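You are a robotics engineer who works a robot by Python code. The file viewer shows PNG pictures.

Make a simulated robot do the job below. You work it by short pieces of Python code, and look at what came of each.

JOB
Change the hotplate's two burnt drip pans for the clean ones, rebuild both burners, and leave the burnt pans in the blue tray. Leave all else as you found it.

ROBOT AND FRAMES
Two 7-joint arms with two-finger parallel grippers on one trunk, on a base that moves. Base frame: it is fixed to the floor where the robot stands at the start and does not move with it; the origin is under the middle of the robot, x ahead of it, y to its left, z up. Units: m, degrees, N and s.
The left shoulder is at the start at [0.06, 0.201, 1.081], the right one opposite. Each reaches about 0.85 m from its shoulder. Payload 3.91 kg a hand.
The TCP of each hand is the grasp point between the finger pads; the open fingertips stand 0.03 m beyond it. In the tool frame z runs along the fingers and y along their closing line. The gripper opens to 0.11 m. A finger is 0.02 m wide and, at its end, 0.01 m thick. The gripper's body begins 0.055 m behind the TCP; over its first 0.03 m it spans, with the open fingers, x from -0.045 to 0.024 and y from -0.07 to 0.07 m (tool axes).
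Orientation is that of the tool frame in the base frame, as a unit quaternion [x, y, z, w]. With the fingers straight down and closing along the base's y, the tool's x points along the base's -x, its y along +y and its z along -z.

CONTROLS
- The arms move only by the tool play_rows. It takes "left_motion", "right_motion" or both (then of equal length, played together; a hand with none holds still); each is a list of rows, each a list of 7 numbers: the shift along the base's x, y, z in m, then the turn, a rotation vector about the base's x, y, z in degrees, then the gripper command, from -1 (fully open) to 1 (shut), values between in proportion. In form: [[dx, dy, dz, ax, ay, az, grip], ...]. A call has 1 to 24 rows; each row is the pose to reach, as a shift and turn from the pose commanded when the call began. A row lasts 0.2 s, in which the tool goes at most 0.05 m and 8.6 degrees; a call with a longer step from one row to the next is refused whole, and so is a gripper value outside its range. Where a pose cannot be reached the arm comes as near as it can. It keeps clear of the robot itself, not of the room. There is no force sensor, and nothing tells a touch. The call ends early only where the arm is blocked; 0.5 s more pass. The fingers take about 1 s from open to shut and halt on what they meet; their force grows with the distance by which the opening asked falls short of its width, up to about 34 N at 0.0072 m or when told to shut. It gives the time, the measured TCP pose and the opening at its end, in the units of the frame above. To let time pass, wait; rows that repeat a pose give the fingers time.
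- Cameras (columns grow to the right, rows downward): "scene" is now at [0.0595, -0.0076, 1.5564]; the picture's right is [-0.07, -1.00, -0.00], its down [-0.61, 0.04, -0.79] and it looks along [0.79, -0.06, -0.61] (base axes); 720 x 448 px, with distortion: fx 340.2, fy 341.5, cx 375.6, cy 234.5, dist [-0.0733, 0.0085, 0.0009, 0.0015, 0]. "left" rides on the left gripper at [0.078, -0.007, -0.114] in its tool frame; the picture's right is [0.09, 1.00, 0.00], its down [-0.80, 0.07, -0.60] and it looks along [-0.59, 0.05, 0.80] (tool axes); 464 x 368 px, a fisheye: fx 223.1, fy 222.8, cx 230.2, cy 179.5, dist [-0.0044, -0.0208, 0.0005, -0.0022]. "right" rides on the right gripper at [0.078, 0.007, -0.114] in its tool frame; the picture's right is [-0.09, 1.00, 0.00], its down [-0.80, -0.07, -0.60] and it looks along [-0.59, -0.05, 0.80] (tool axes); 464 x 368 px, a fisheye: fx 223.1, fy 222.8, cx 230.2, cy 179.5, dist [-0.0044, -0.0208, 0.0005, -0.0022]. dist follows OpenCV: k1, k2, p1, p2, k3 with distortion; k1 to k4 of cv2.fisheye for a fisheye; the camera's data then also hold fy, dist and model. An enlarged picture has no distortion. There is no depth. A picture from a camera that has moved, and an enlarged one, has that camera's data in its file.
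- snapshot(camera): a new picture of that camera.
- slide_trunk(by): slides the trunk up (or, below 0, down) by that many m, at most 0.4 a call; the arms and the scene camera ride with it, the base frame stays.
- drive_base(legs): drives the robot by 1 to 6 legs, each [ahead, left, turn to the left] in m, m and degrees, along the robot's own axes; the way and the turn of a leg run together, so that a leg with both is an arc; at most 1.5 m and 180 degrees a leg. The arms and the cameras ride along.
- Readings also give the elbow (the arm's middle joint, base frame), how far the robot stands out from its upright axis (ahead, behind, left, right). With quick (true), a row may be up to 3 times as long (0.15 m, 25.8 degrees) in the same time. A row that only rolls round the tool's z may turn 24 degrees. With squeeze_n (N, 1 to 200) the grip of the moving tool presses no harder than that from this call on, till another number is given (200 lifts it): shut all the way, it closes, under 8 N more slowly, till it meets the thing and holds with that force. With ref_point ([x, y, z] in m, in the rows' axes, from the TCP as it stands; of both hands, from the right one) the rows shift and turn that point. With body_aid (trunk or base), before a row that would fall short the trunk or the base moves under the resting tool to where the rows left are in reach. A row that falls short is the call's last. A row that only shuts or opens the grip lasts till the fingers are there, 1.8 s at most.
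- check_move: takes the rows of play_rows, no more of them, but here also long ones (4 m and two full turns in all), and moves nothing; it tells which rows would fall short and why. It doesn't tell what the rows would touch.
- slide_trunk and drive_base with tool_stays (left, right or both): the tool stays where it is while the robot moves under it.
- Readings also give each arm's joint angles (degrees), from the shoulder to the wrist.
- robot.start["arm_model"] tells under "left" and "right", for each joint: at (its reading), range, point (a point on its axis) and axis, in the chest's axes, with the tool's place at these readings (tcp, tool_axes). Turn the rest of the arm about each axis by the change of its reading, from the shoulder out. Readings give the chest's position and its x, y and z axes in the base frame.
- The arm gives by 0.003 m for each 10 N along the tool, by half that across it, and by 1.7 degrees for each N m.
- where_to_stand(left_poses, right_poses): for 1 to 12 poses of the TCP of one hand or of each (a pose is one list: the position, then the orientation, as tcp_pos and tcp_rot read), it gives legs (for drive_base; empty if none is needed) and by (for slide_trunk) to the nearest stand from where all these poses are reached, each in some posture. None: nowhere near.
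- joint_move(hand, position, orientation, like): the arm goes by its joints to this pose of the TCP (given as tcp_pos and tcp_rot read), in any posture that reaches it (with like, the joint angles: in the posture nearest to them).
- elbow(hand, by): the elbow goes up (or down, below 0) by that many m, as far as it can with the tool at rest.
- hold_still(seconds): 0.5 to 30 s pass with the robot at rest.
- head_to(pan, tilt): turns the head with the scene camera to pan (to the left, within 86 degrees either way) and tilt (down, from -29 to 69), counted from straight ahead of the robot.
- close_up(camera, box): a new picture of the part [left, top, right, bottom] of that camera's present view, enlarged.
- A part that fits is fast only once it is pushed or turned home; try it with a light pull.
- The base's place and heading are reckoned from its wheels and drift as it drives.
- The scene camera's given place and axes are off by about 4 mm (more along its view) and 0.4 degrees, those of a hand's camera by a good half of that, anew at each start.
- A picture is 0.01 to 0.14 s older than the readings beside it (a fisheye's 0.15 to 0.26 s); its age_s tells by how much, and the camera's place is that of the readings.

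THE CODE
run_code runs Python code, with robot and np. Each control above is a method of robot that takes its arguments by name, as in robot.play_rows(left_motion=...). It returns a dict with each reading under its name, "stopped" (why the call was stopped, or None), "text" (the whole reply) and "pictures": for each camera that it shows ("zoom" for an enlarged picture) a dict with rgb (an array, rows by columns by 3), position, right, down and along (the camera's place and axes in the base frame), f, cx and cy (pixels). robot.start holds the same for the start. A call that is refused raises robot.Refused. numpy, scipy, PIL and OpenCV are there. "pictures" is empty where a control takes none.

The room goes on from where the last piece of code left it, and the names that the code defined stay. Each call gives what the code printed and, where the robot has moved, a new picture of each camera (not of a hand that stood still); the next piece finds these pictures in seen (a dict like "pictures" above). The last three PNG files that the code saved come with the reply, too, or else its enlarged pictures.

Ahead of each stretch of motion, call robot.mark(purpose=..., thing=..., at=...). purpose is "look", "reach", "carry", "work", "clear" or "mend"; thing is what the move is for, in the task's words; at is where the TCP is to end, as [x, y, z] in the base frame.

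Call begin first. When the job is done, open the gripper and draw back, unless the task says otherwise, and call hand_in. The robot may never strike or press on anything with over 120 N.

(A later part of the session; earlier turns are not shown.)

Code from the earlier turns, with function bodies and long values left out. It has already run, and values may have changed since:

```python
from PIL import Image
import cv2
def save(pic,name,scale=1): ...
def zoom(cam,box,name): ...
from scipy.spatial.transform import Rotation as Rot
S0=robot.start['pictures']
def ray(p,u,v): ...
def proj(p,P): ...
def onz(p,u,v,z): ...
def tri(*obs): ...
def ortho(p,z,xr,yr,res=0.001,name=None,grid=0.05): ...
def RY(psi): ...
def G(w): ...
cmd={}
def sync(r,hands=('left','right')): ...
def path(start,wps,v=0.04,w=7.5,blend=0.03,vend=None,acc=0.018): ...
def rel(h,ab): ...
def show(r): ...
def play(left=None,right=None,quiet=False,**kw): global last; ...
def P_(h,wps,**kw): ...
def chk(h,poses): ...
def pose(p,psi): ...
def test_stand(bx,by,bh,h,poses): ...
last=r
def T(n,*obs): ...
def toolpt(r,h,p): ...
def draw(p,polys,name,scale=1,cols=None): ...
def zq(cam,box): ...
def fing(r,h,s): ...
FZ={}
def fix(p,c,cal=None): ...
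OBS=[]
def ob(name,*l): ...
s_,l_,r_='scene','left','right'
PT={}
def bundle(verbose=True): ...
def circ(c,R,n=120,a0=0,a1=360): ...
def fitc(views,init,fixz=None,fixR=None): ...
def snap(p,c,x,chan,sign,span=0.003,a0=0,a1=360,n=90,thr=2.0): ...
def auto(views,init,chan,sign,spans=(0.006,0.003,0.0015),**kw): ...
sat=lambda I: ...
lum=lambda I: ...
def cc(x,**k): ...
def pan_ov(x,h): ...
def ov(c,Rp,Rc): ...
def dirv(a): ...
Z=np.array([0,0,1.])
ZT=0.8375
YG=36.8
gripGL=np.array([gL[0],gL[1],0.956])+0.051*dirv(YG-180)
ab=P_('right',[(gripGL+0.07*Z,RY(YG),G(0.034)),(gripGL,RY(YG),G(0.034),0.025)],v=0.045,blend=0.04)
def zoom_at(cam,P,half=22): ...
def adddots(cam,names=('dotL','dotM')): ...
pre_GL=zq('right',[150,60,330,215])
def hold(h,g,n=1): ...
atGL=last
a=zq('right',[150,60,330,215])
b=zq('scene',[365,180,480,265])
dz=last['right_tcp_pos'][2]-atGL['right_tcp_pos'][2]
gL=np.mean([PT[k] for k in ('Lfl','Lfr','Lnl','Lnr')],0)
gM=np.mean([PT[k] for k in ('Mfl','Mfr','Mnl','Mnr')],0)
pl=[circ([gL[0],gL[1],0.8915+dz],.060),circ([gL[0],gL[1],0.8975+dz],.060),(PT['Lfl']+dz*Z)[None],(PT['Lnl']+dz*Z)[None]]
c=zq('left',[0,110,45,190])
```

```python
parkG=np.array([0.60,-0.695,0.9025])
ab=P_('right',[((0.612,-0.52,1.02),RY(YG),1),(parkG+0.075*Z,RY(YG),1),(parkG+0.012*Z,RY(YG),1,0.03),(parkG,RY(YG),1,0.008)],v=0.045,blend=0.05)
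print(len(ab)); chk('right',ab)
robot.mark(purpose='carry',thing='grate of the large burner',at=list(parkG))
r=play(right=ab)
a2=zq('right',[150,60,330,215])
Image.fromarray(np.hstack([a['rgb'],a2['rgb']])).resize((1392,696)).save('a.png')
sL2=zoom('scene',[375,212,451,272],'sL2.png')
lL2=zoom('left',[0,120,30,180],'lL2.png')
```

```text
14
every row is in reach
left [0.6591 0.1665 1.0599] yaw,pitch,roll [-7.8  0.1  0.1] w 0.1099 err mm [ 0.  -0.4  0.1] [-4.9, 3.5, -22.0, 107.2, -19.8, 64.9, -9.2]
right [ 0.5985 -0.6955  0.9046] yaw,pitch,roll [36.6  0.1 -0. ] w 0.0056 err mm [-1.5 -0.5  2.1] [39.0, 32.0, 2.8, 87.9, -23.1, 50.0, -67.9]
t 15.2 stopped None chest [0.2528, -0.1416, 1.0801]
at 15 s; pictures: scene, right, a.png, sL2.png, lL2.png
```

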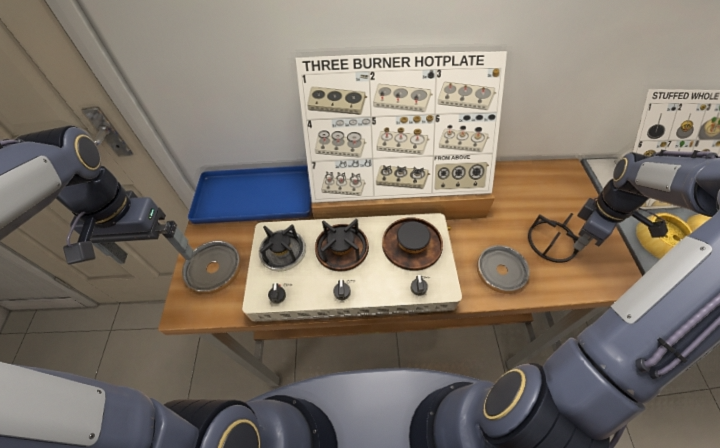

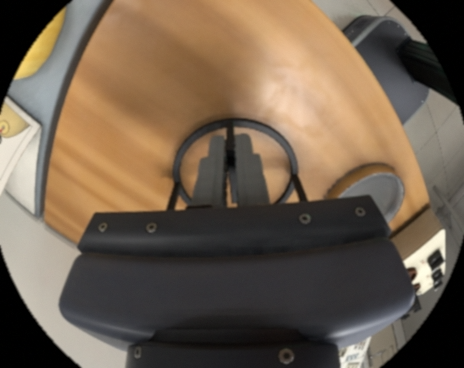

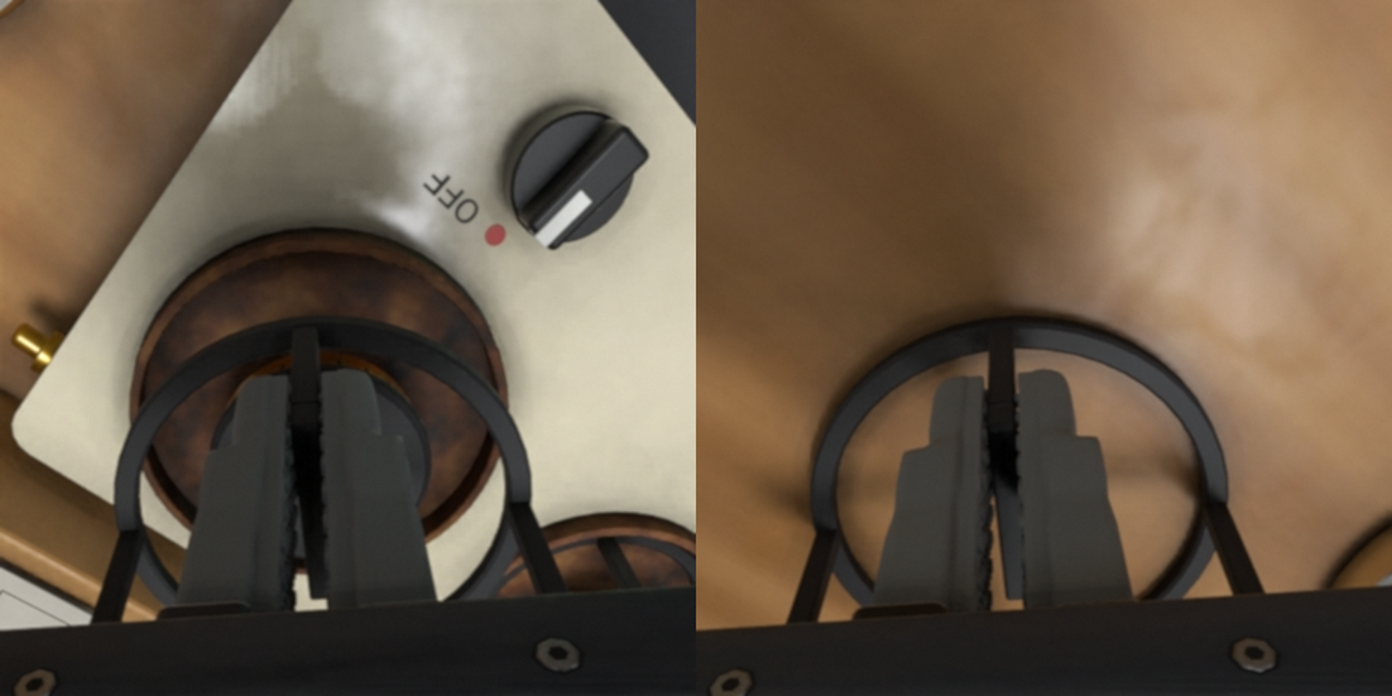

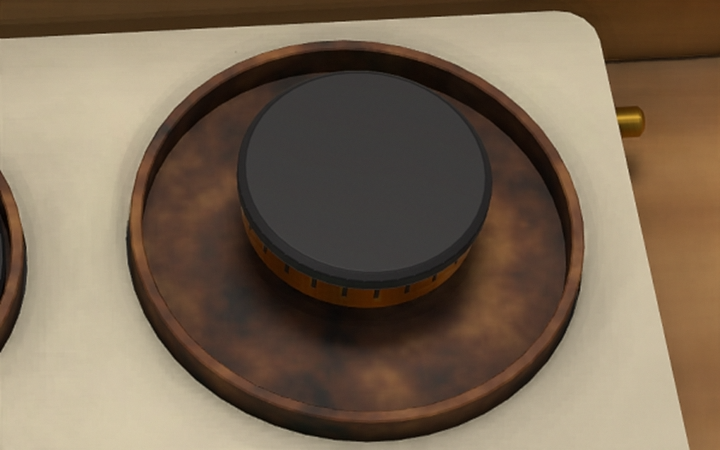

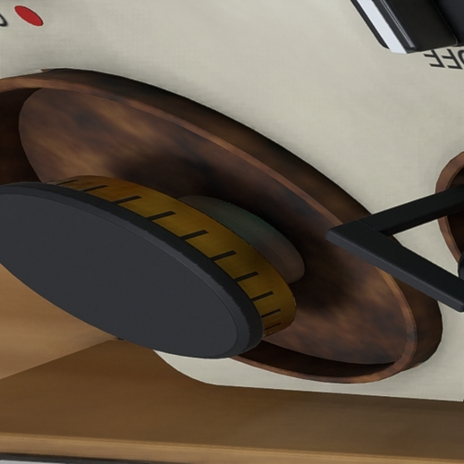

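```python
top,e=fitc([(sL2,s_,[(246,172),(255,132),(290,92),(355,73),(420,87),(466,127),(484,178),(470,222),(425,261),(365,272),(305,258),(262,220)]),
            (lL2,l_,[(20,194),(70,205),(130,236),(190,281),(228,320),(237,343),(215,357),(160,350),(90,322),(30,282)])],[*gL[:2],0.93,0.034]); print('cap top face',top,e)
cb,e=fitc([(sL2,s_,[(250,227),(275,258),(315,280),(360,289),(405,285),(445,266),(472,241)]),
            (lL2,l_,[(50,184),(100,197),(150,221),(200,254),(240,291),(259,318),(262,335)])],[*gL[:2],0.925,0.036]); print('cap bottom',cb,e)
kb,e=fitc([(sL2,s_,[(255,250),(282,281),(320,301),(360,307),(400,304),(440,286),(463,262)]),
            (lL2,l_,[(90,176),(130,181),(180,201),(230,231),(275,270),(294,298),(296,312)])],[*gL[:2],0.915,0.035]); print('crown bottom',kb,e)
pl=[cc(top),cc(cb),cc(kb),circ([kb[0],kb[1],cb[2]],kb[3])]
draw(fix(sL2,s_),pl,'a.png',1.8); draw(fix(lL2,l_),pl,'b.png',2.2)
save(lL2,'c.png',2.2)
```

```text
cap top face [ 0.673  -0.3105  0.9298  0.0334] 0.26381967497148645
cap bottom [ 0.6725 -0.3095  0.9263  0.0363] 0.12928719559306434
crown bottom [ 0.6726 -0.3105  0.9119  0.0341] 0.15012832594071418
at 15 s; pictures: a.png, b.png, c.png
```

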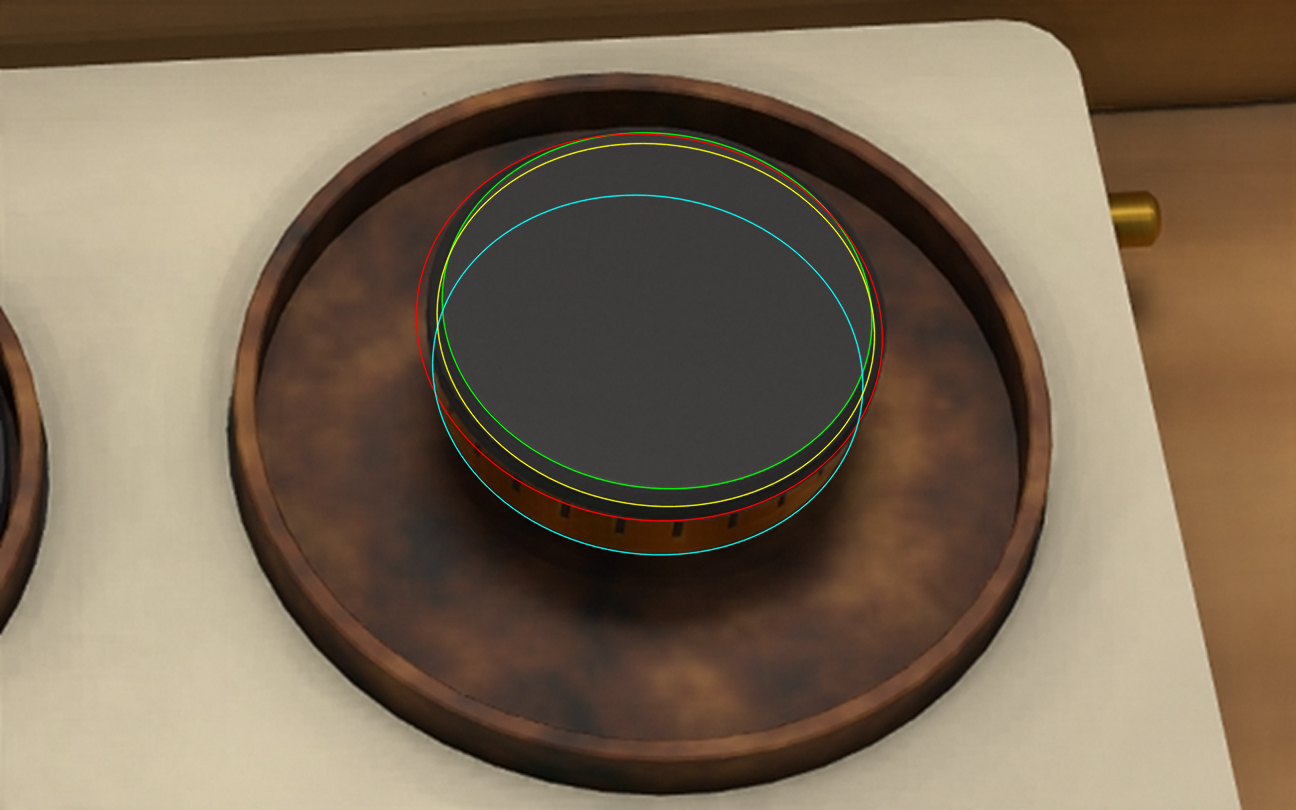

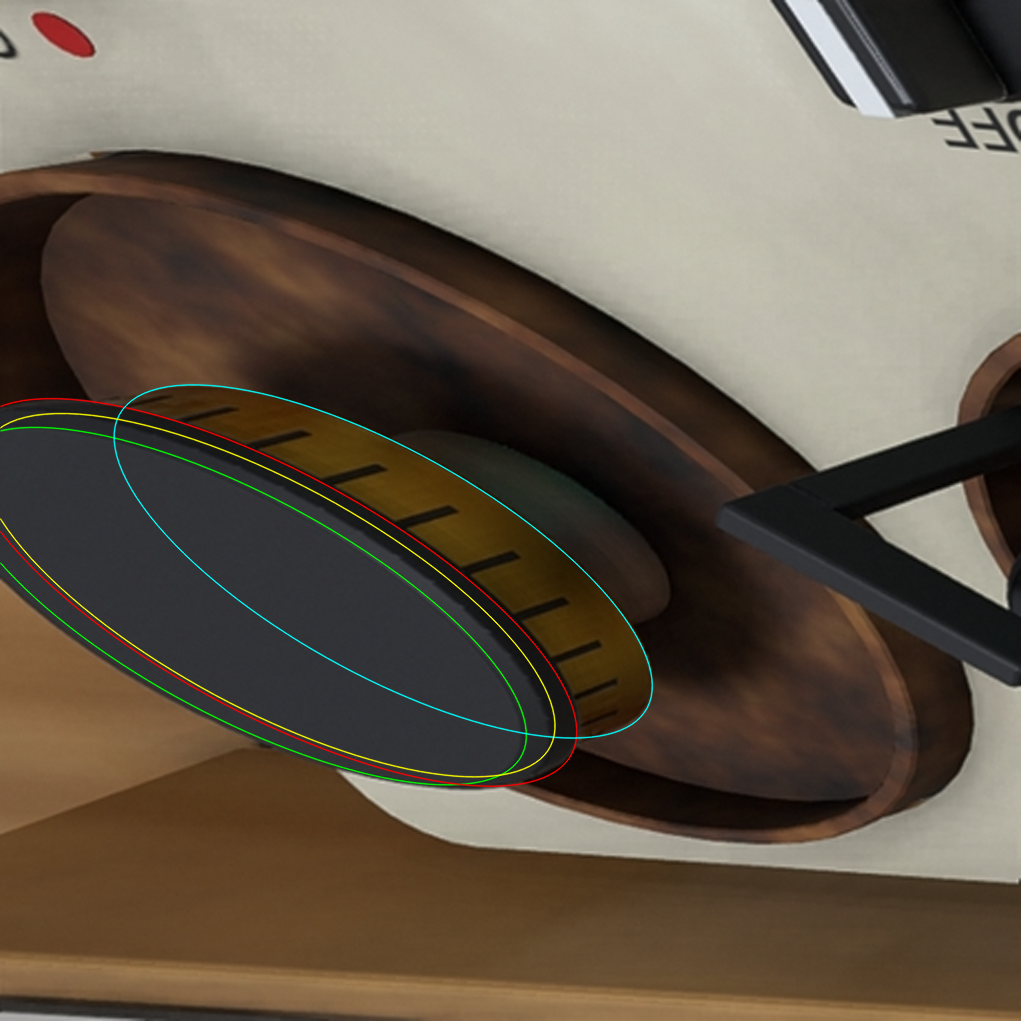

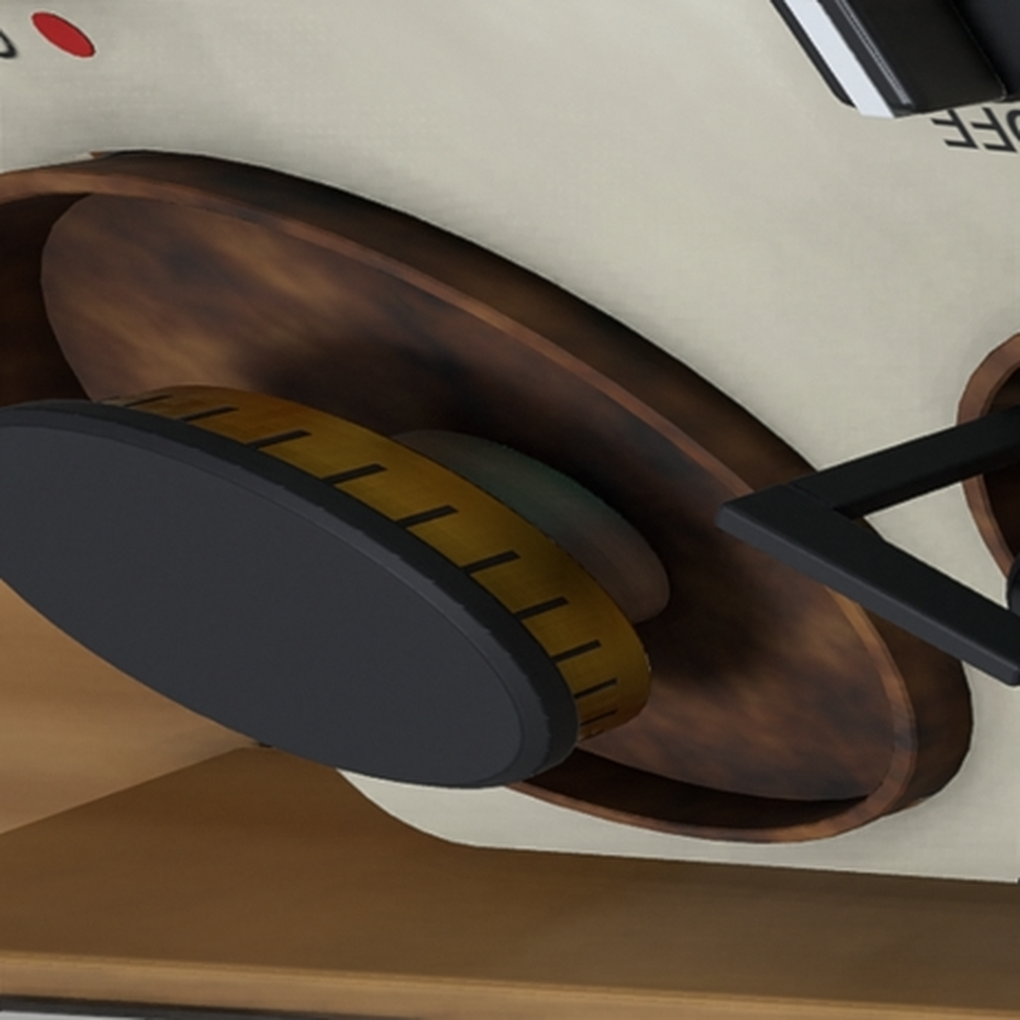

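```python
zw=zq('scene',[420,150,660,320])
ortho(fix(zw,s_),ZT,(0.44,0.96),(-0.92,-0.33),0.0006,'o1.png')
zw2=zq('scene',[155,150,345,340])
ortho(fix(zw2,s_),ZT,(0.56,1.12),(-0.22,0.3),0.0006,'o2.png');
```

```text
at 15 s; pictures: o1.png, o2.png
```

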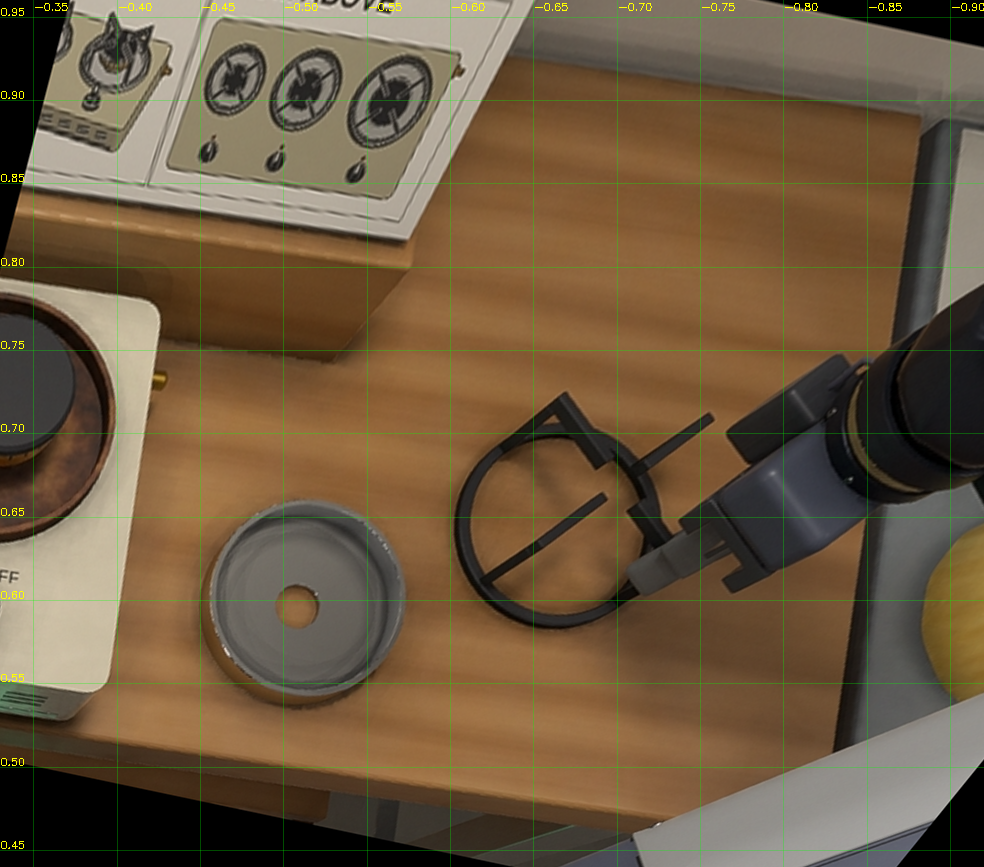

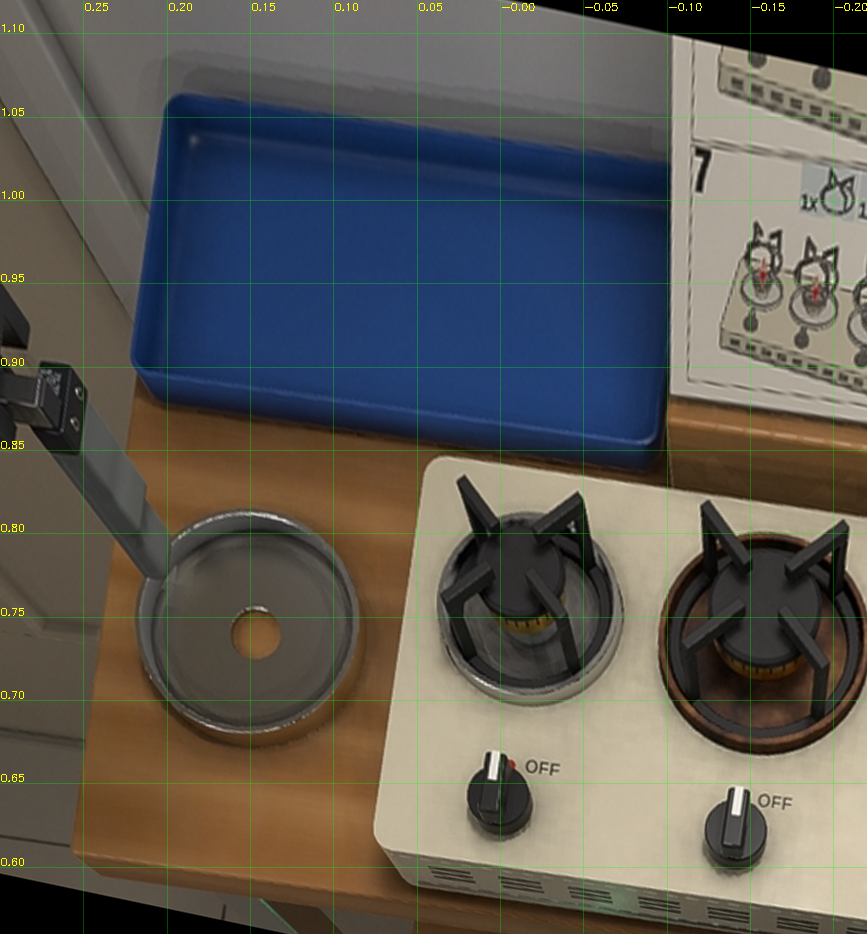

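```python
def rebias(h,d,dyaw=0):
    cmd[h]=(cmd[h][0]+np.array(d),Rot.from_euler('z',dyaw,degrees=True)*cmd[h][1],cmd[h][2])
bias=np.array([-0.0012,-0.0001,0.0019]); rebias('right',bias,-0.2)
parkG=parkG+bias; gripGL=gripGL+bias; YG=36.6
CL=np.array([0.6727,-0.3104,0]); YT=-8.2
robot.mark(purpose='clear',thing='grate of the large burner',at=list(parkG+0.06*Z))
r=play(right=hold('right',G(0.034)),quiet=True)
capGL=CL+0.9535*Z
ab=P_('right',[(parkG+0.05*Z,RY(YG),G(0.034)),((0.615,-0.62,1.005),RY(28),G(0.09)),(CL+1.005*Z,RY(YT),G(0.09)),(capGL,RY(YT),G(0.09),0.02)],v=0.046,blend=0.04)
print(len(ab)); chk('right',ab)
robot.mark(purpose='reach',thing='cap of the large burner',at=list(capGL))
r=play(right=ab)
adddots('right')
a=zq('right',[135,70,330,215]); b=zq('scene',[365,190,480,275])
pl=[fing(last,'right',1),fing(last,'right',-1),cc(top),circ([CL[0],CL[1],0.925],0.035)]
draw(fix(a,r_),pl,'a.png',1.8); draw(fix(b,s_),pl,'b.png');
```

```text
15
every row is in reach
left [0.6587 0.1676 1.0597] yaw,pitch,roll [-7.8  0.1  0. ] w 0.1099 err mm [-0.4  0.7 -0.1] [-4.9, 3.5, -22.0, 107.3, -19.8, 64.9, -9.2]
right [ 0.6737 -0.3101  0.9523] yaw,pitch,roll [-7.8  0.2  0.1] w 0.0892 err mm [ 1.   0.3 -1.2] [-13.6, 34.6, 3.9, 104.7, -28.1, 50.5, 36.8]
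t 19.5 stopped None chest [0.2533, -0.1412, 1.0811]
dotL right off px [-9.  -8.5] [28 10 50]
dotM right off px [-19.1   7.3] [ 16  18 181]
at 19 s; pictures: scene, right, a.png, b.png
```

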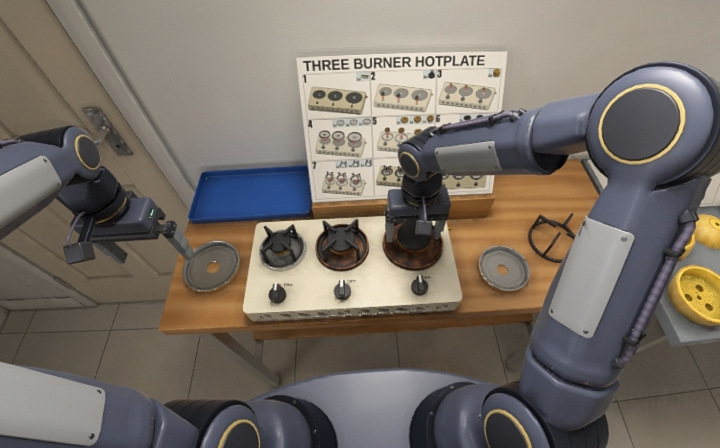

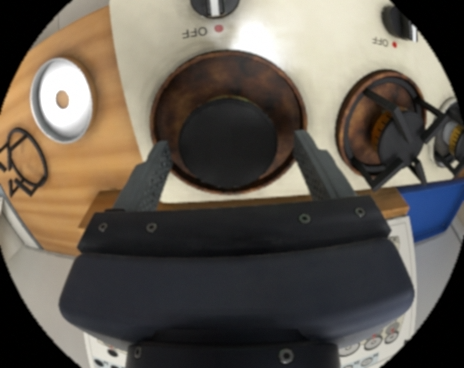

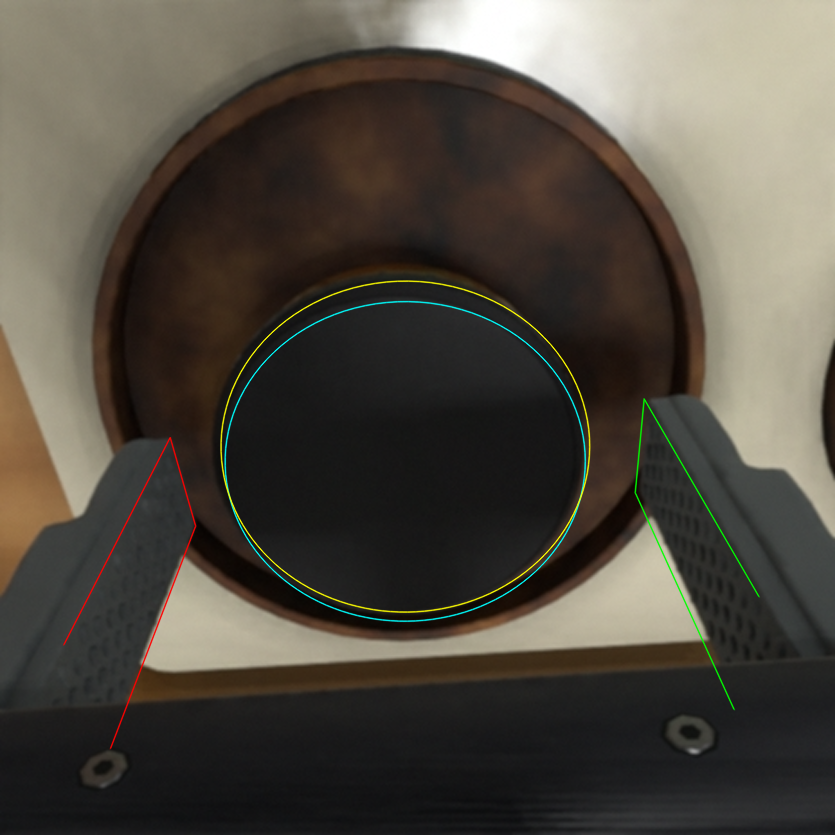

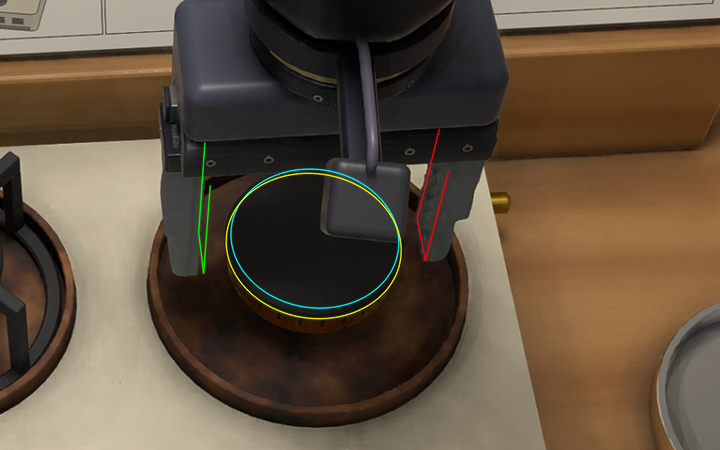

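```python
OBS.pop(-2); bundle(False)
for n in ('dotL','dotM'):
    print(n,PT[n],[(c[0],np.round((onz(fix(p,c),u,v,0.8943)-PT[n])[:2]*1000,1)) for m,p,c,u,v in OBS if m==n])
refCapL=(a,last)
robot.mark(purpose='reach',thing='cap of the large burner',at=list(capGL))
r=play(right=hold('right',1),squeeze_n=16)
atCapL=last; aC0=zq('right',[135,70,330,215])
robot.mark(purpose='carry',thing='cap of the large burner',at=list(capGL+0.045*Z))
r=play(right=P_('right',[(capGL+0.045*Z,RY(YT),1,0.02)]))
aC1=zq('right',[135,70,330,215]); b=zq('scene',[365,190,480,275]); save(b,'b.png')
Image.fromarray(np.hstack([aC0['rgb'],aC1['rgb']])).resize((1392,696)).save('a.png')
c=zq('left',[0,135,30,200]); save(c,'c.png',1.8)
```

```text
scene [-0.9  0.9  7.8] [-0.12 -0.11  0.12]
left [-0.1  0.3 -1.4] [0.21 0.14 0.34]
right [-1.3  1.2  5.3] [0.23 0.09 0.16]
known [0.1, 0.7, 0.4, 0.2, 0.3, 0.7, 0.3, 0.3]
dotL [ 0.5893 -0.2986  0.8938] [('r', array([-0.9, -1.8])), ('l', array([ 0.3, -0.5])), ('r', array([ 0.3, -0.3])), ('r', array([-0.6,  0.8]))]
dotM [ 0.6115 -0.1462  0.8936] [('r', array([-0.6, -1.2])), ('l', array([0.1, 0.7])), ('l', array([0.2, 1. ])), ('r', array([-1. , -0.3])), ('r', array([-0.1,  2.7])), ('r', array([ 0.6, -4.4]))]
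left [0.6587 0.1674 1.0597] yaw,pitch,roll [-7.8  0.1  0. ] w 0.1099 err mm [-0.4  0.5 -0.1] [-4.9, 3.5, -22.0, 107.2, -19.8, 64.9, -9.2]
right [ 0.6733 -0.3102  0.9522] yaw,pitch,roll [-8.1  0.1 -0.3] w 0.0713 err mm [ 0.6  0.2 -1.3] [-12.5, 34.6, 5.6, 104.9, -29.5, 50.9, 38.4]
t 21.0 stopped None chest [0.2532, -0.1414, 1.081]
left [0.6588 0.1676 1.0597] yaw,pitch,roll [-7.8  0.1  0. ] w 0.1099 err mm [-0.3  0.7 -0.1] [-4.9, 3.5, -22.0, 107.2, -19.8, 64.9, -9.2]
right [ 0.673  -0.3099  0.9969] yaw,pitch,roll [-8.   0.1 -0.3] w 0.0713 err mm [ 0.3  0.5 -1.6] [-13.4, 30.1, 7.1, 102.3, -26.9, 58.1, 36.4]
t 22.2 stopped None chest [0.2532, -0.1413, 1.081]
at 22 s; pictures: scene, right, b.png, a.png, c.png
```

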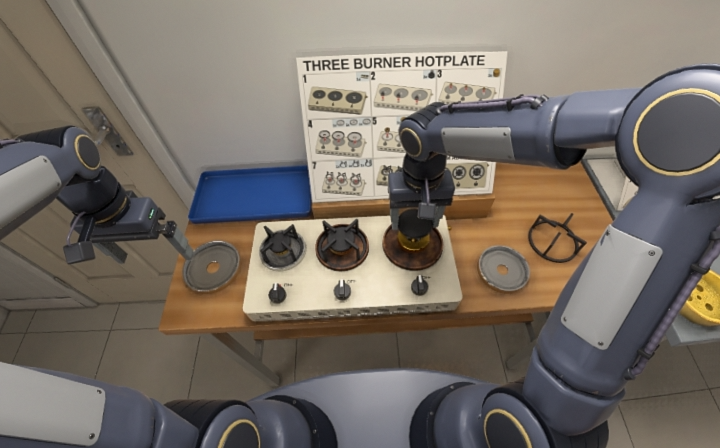

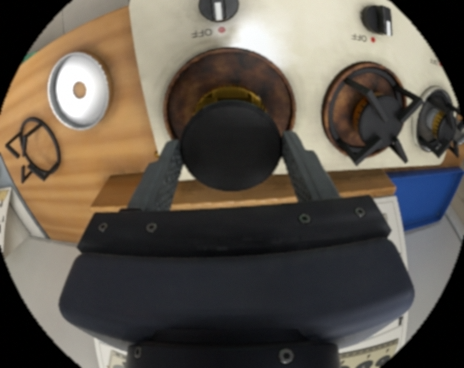

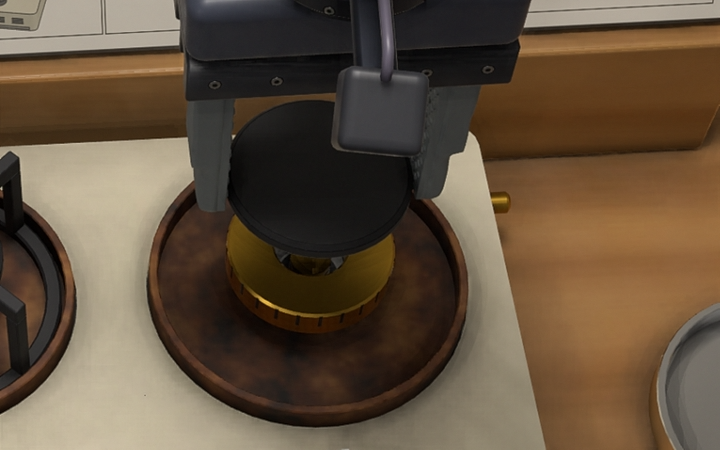

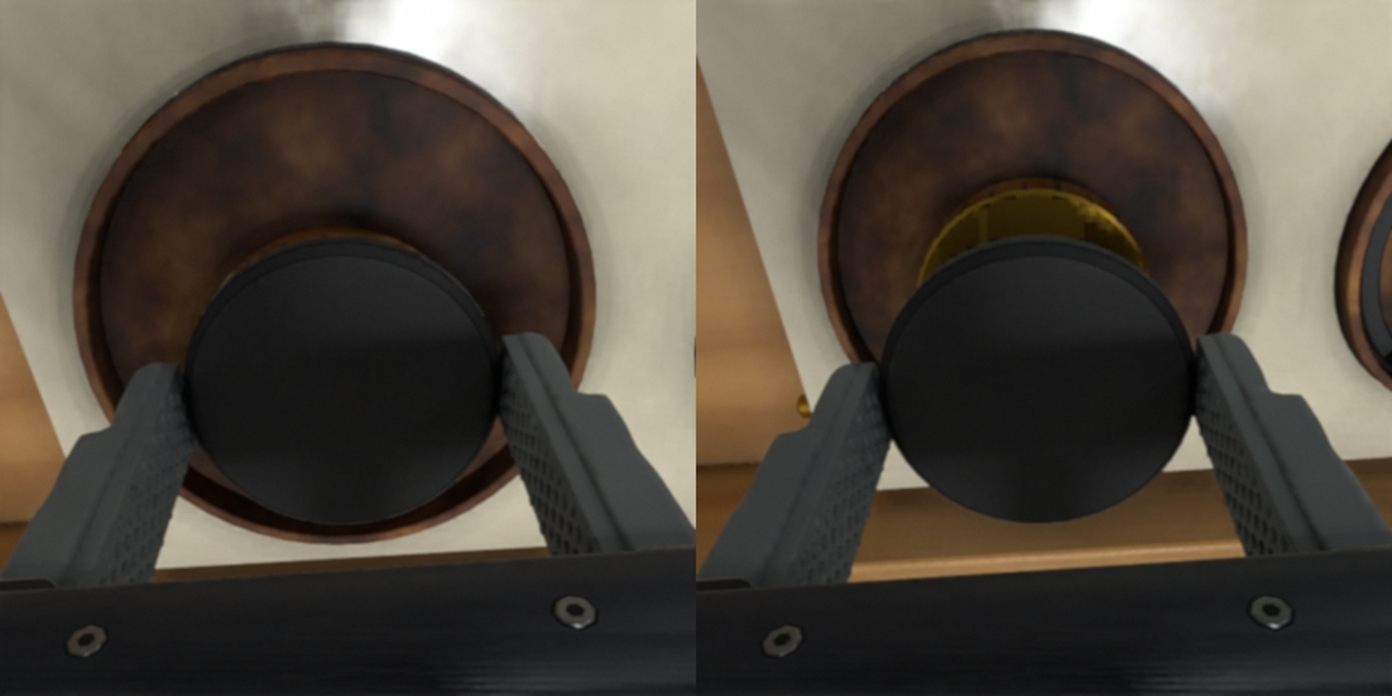

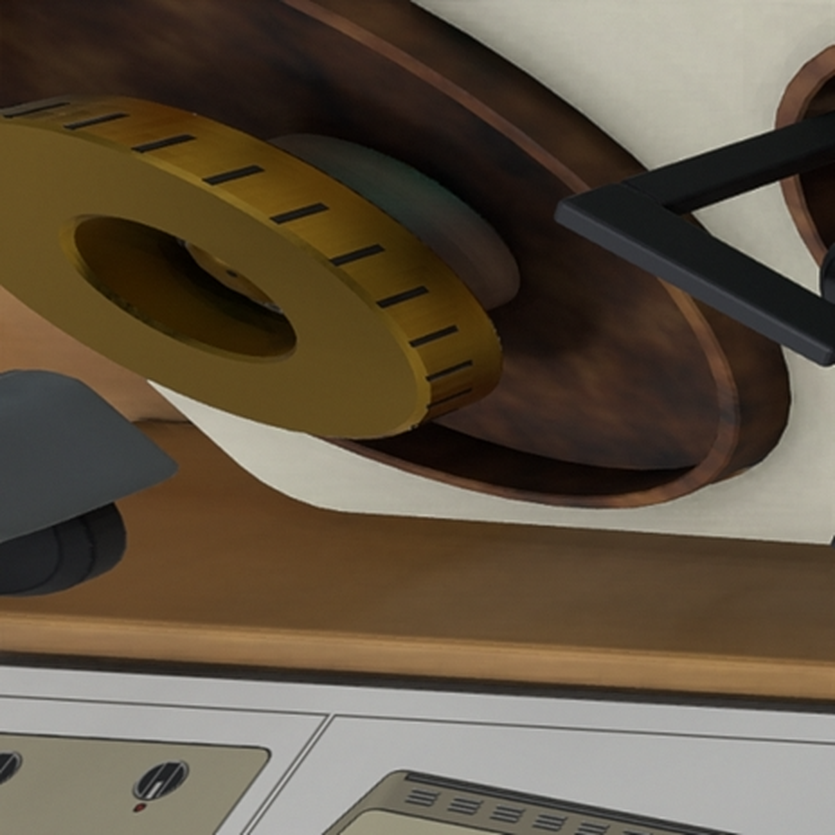

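```python
parkC=np.array([0.765,-0.665,0.8692])
ab=P_('right',[((0.675,-0.58,1.0),RY(YT),1),(parkC+0.10*Z,RY(YT),1),(parkC+0.012*Z,RY(YT),1,0.03),(parkC,RY(YT),1,0.006)],v=0.046,blend=0.05)
print(len(ab)); chk('right',ab)
robot.mark(purpose='carry',thing='cap of the large burner',at=list(parkC))
r=play(right=ab)
a2=zq('right',[135,70,330,215])
Image.fromarray(np.hstack([aC1['rgb'],a2['rgb']])).resize((1392,696)).save('a.png')
sL3=zoom('scene',[375,212,451,272],'sL3.png')
b=zoom_at('scene',parkC-0.025*Z,30); save(b,'b.png')
```

```text
16
every row is in reach
left [0.6584 0.1669 1.0596] yaw,pitch,roll [-8.   0.1  0. ] w 0.1099 err mm [-0.7  0.  -0.2] [-4.9, 3.4, -22.0, 107.3, -19.9, 64.8, -9.2]
right [ 0.7646 -0.6643  0.8714] yaw,pitch,roll [-8.   0.1 -0.2] w 0.0713 err mm [-0.4  0.7  2.2] [23.9, 55.1, -0.6, 55.8, -20.4, 62.2, -15.4]
t 25.7 stopped None chest [0.2537, -0.1408, 1.0799]
at 26 s; pictures: scene, right, a.png, sL3.png, b.png
```

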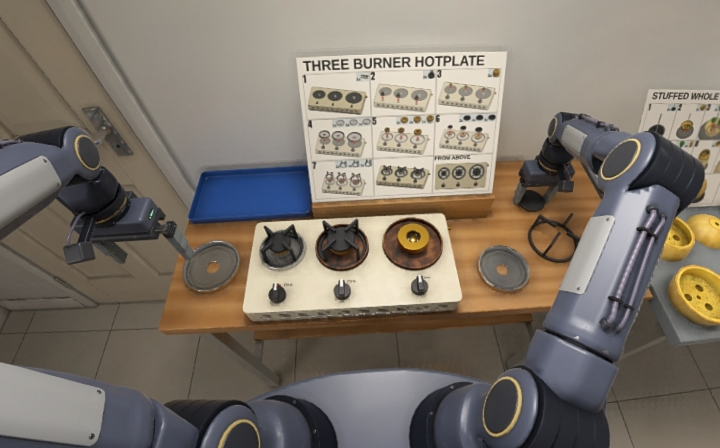

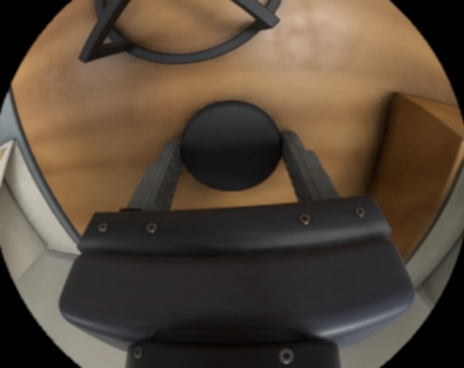

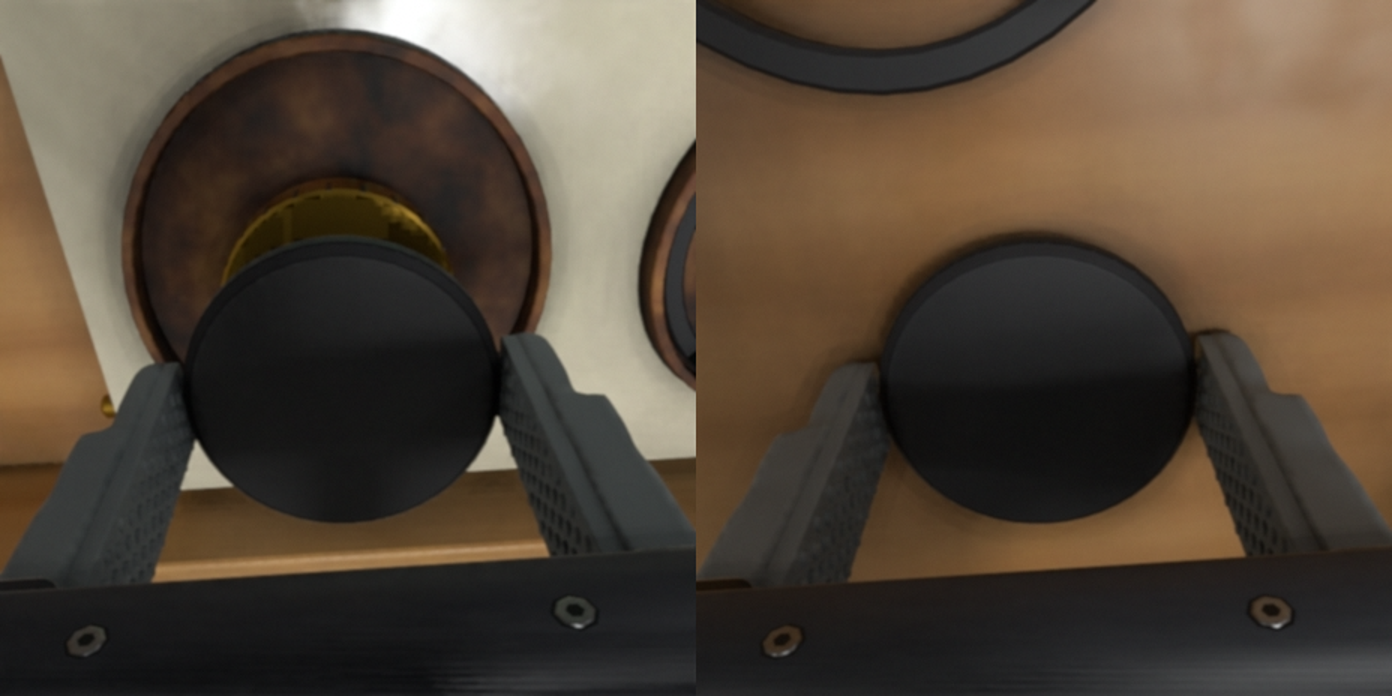

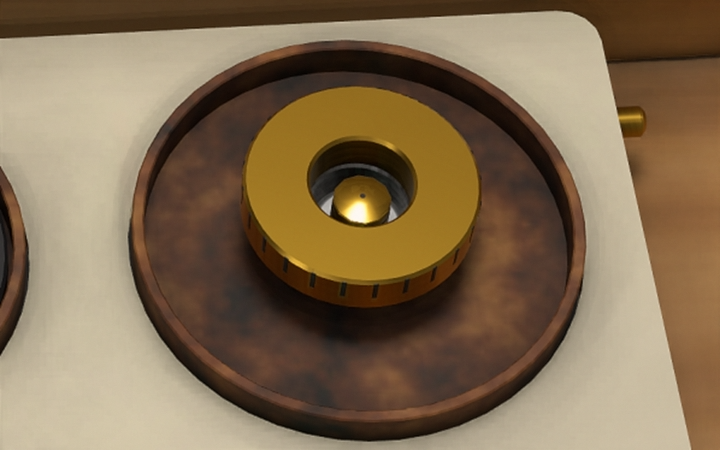

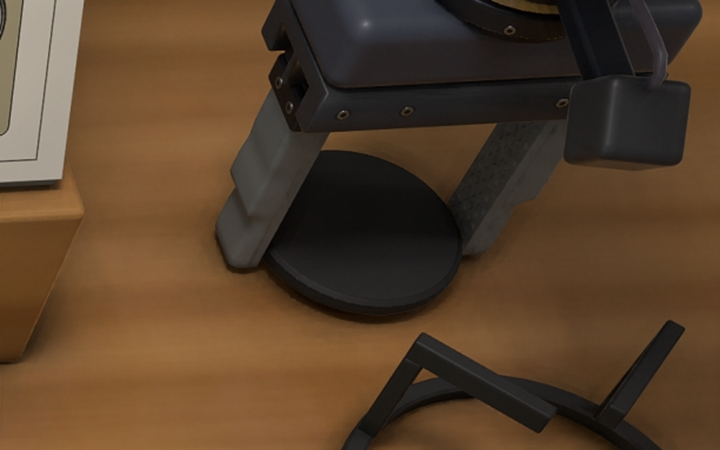

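```python
atParkC=last
robot.mark(purpose='clear',thing='cap of the large burner',at=list(parkC+0.1*Z))
r=play(right=hold('right',G(0.09)))
a3=zq('right',[135,70,330,215]); relC=(a3,last)
Image.fromarray(np.hstack([a2['rgb'],a3['rgb']])).resize((1392,696)).save('c.png')
crGL=np.array([0.6727,-0.3106,0.9425])
ab=P_('right',[(parkC+0.10*Z,RY(YT),G(0.09)),((0.675,-0.58,0.995),RY(YT),G(0.09)),((0.6727,-0.3106,0.995),RY(YT),G(0.09)),(crGL,RY(YT),G(0.09),0.02)],v=0.046,blend=0.04)
print(len(ab))
robot.mark(purpose='reach',thing='crown of the large burner',at=list(crGL))
r=play(right=ab)
a=zq('right',[135,50,330,215]); b=zq('scene',[365,190,480,275])
pl=[fing(last,'right',1),fing(last,'right',-1),circ([CL[0],CL[1],0.925],0.034),circ([CL[0],CL[1],0.925],0.0145),circ([CL[0],CL[1],0.9035],0.066)]
draw(fix(a,r_),pl,'a.png',1.8); draw(fix(b,s_),pl,'b.png');
```

```text
left [0.6584 0.1665 1.0604] yaw,pitch,roll [-7.8  0.  -0. ] w 0.1099 err mm [-0.7 -0.4  0.6] [-4.9, 3.5, -22.0, 107.2, -19.8, 64.9, -9.2]
right [ 0.765  -0.6654  0.8703] yaw,pitch,roll [-8.1  0.  -0. ] w 0.0901 err mm [ 0.  -0.4  1.1] [24.1, 55.2, -0.5, 55.7, -20.3, 62.0, -15.6]
t 26.7 stopped None chest [0.2534, -0.1414, 1.0809]
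16
left [0.6574 0.1673 1.0602] yaw,pitch,roll [-7.8  0.  -0. ] w 0.1099 err mm [-1.7  0.4  0.4] [-4.9, 3.5, -22.0, 107.3, -19.8, 64.8, -9.2]
right [ 0.6718 -0.3087  0.9422] yaw,pitch,roll [-8.   0.2  0.1] w 0.0907 err mm [-0.9  1.9 -0.3] [-12.6, 35.9, 4.5, 105.3, -29.6, 48.9, 38.3]
t 30.3 stopped None chest [0.2539, -0.1411, 1.0814]
at 30 s; pictures: scene, right, c.png, a.png, b.png
```

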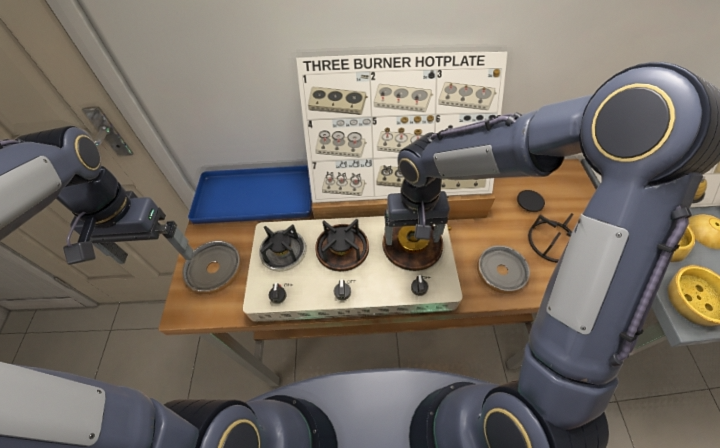

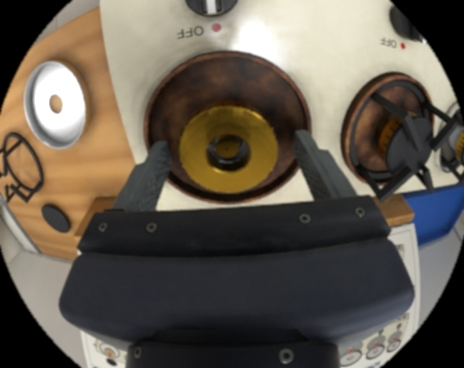

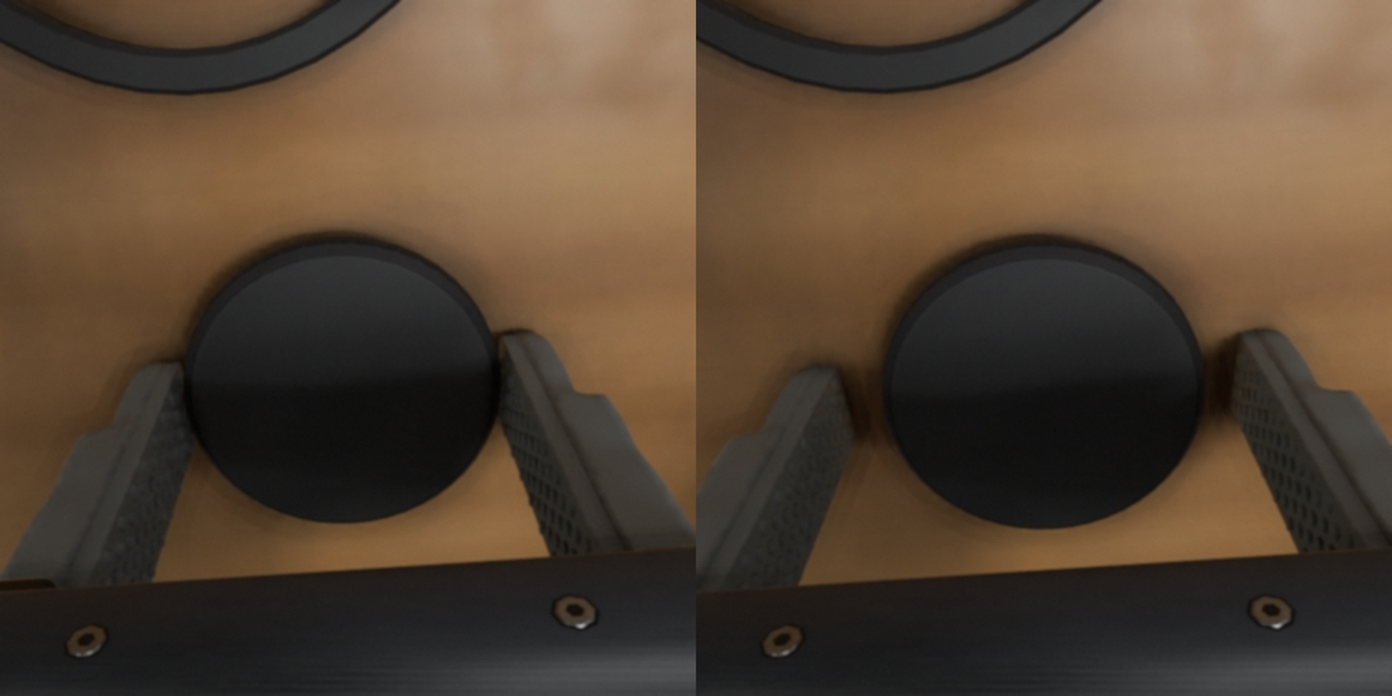

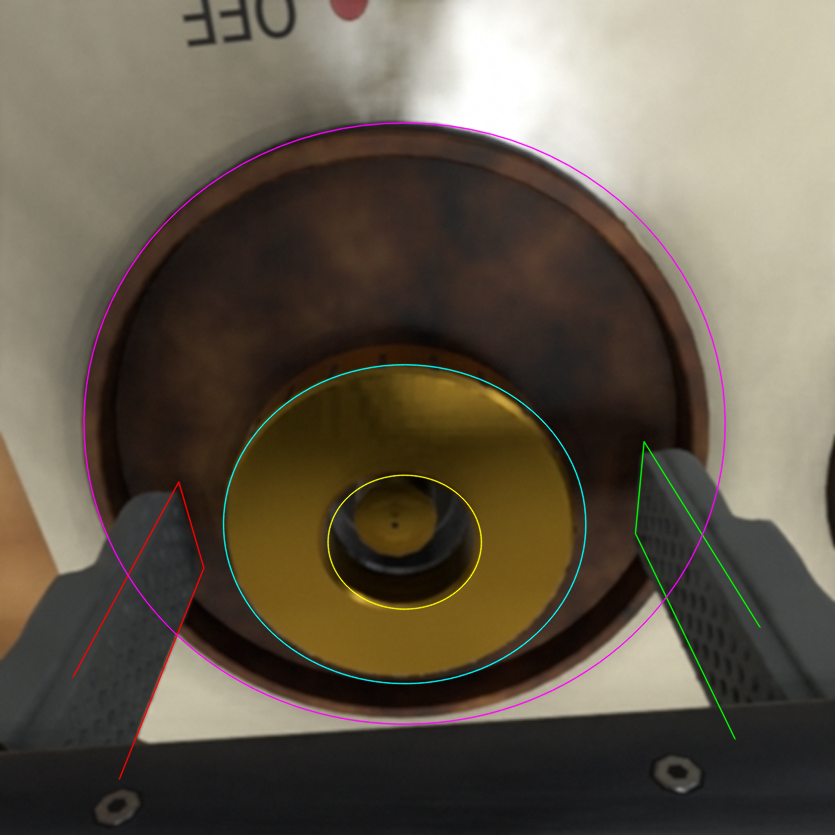

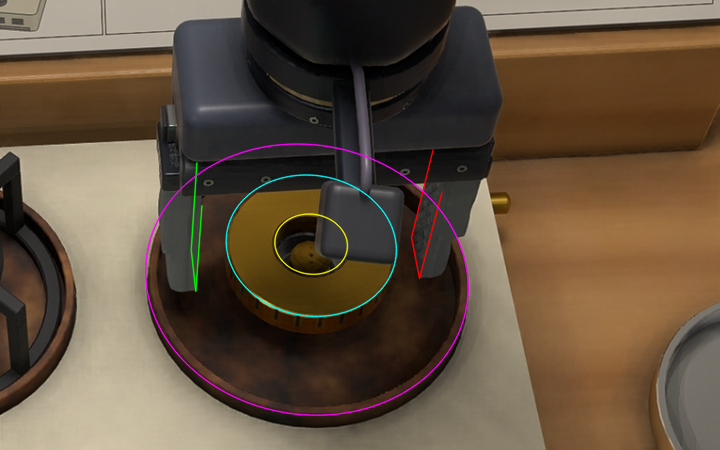

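```python
def camtool(r,h,p):
    Rt=Rot.from_quat(r[h+'_tcp_rot']); R=np.stack([p['right'],p['down'],p['along']],1)
    return Rt.inv().apply(np.array(p['position'])-r[h+'_tcp_pos']), Rt.inv().as_matrix()@R
s=robot.snapshot(camera='right'); print(s.keys()); print(s['text'])
for r,p in ((last,last['pictures'].get('right')),(last,a),(FZ['right'][2],FZ['right'][0]),(refCapL[1],refCapL[0]),(atCapL,aC0),(robot.start,S0['right'])):
    if p is not None: t,R=camtool(r,'right',p); print(t,R[:,2],R[:,0])
print(last['pictures'].keys())
```

```text
dict_keys(['stopped', 'text', 'taken', 'pictures'])
taken
[ 0.0763  0.0073 -0.1134] [-0.5944 -0.0566  0.8023] [-0.0908  0.9959  0.0029]
[ 0.0781  0.0071 -0.1133] [-0.5928 -0.053   0.8036] [-0.0873  0.9961  0.0013]
[ 0.0785  0.008  -0.1141] [-0.5935 -0.0542  0.803 ] [-0.0877  0.9962  0.0024]
[ 0.0785  0.0075 -0.1146] [-0.5928 -0.0501  0.8038] [-0.0871  0.9961 -0.0021]
[ 0.0778  0.007  -0.1152] [-0.5919 -0.0532  0.8042] [-0.0904  0.9959 -0.0007]
dict_keys([])
at 30 s; pictures: none, as the robot has not moved
```

```python
def nominal(h):
    s=1 if h=='right' else -1; t=np.radians(36.5); y=np.radians(5*s)
    al=np.array([-np.sin(t)*np.cos(y),-np.sin(t)*np.sin(y),np.cos(t)]); ri=np.array([-np.sin(y),np.cos(y),0]); dn=np.cross(al,ri)
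    return np.array([0.078,0.0068*s,-0.114]),ri,dn,al
def at(p,h,pos=None,R=None):
    """picture re-posed on the given (default: commanded) tool pose"""
    if pos is None: pos,R=cmd[h][:2]
    t,ri,dn,al=nominal(h); q=dict(p)
    q['position']=np.array(pos)+R.apply(t); q['right'],q['down'],q['along']=R.apply(ri),R.apply(dn),R.apply(al); return q
I0=Rot.identity()
# finger corners in the tool frame
KN=[]
for h,pts in (('left',[(533,132),(552,274),(846,203),(802,337)]),('right',[(526,187),(571,327),(888,106),(867,259)])):
    a_,b_,r=FZ[h]; w=0.055
    for (u,v),im,tp in zip(pts,(a_,a_,b_,b_),([.01,-w,.03],[-.01,-w,.03],[.01,w,.03],[-.01,w,.03])):
        if im is b_: u-=696
        KN.append((np.array(tp),at(im,h,np.zeros(3),I0),h,(u+.5)/1.5-.5,(v+.5)/1.5-.5))
bundle(False)
def fingc(h,w,s):
    p,R,_=cmd[h]; return p+R.apply(np.array([[.01,s*w/2,-.03],[.01,s*w/2,.03],[-.01,s*w/2,.03],[-.01,s*w/2,-.03]]))
aK=at(zq('right',[135,50,330,215]),'right')
yel=lambda I:I[...,1]-I[...,2]
x=auto([(aK,r_,-100,100)],[0.6727,-0.3115,0.925,0.034],yel,-1,spans=(0.003,0.0015),fixz=0.925)
xb=auto([(aK,r_,-80,80)],[0.6727,-0.3115,0.925,0.0155],yel,1,spans=(0.003,0.0015),fixz=0.925)
xp=auto([(aK,r_)],[0.6727,-0.3115,0.9035,0.066],lum,1,spans=(0.004,0.002),fixz=0.9035)
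print(cmd['right'][0])
draw(fix(aK,r_),[fingc('right',0.09,1),fingc('right',0.09,-1),cc(x),cc(xb),cc(xp)],'a.png',2.2);
```

```text
scene [-0.9  1.   7.7] [-0.13 -0.11  0.11]
left [ 0.  -0.1 -2. ] [0.22 0.2  0.32]
right [-1.2  0.8  5.4] [0.22 0.09 0.16]
known [0.1, 0.6, 0.4, 0.1, 0.2, 0.7, 0.3, 0.3]
[ 0.6708 -0.3126  0.925   0.0327] med mm 0.09 [90]
[ 0.6701 -0.3123  0.925   0.0145] med mm 0.09 [84]
[ 0.6706 -0.3132  0.9035  0.0648] med mm 0.18 [82]
[ 0.6727 -0.3106  0.9425]
at 30 s; pictures: a.png
```

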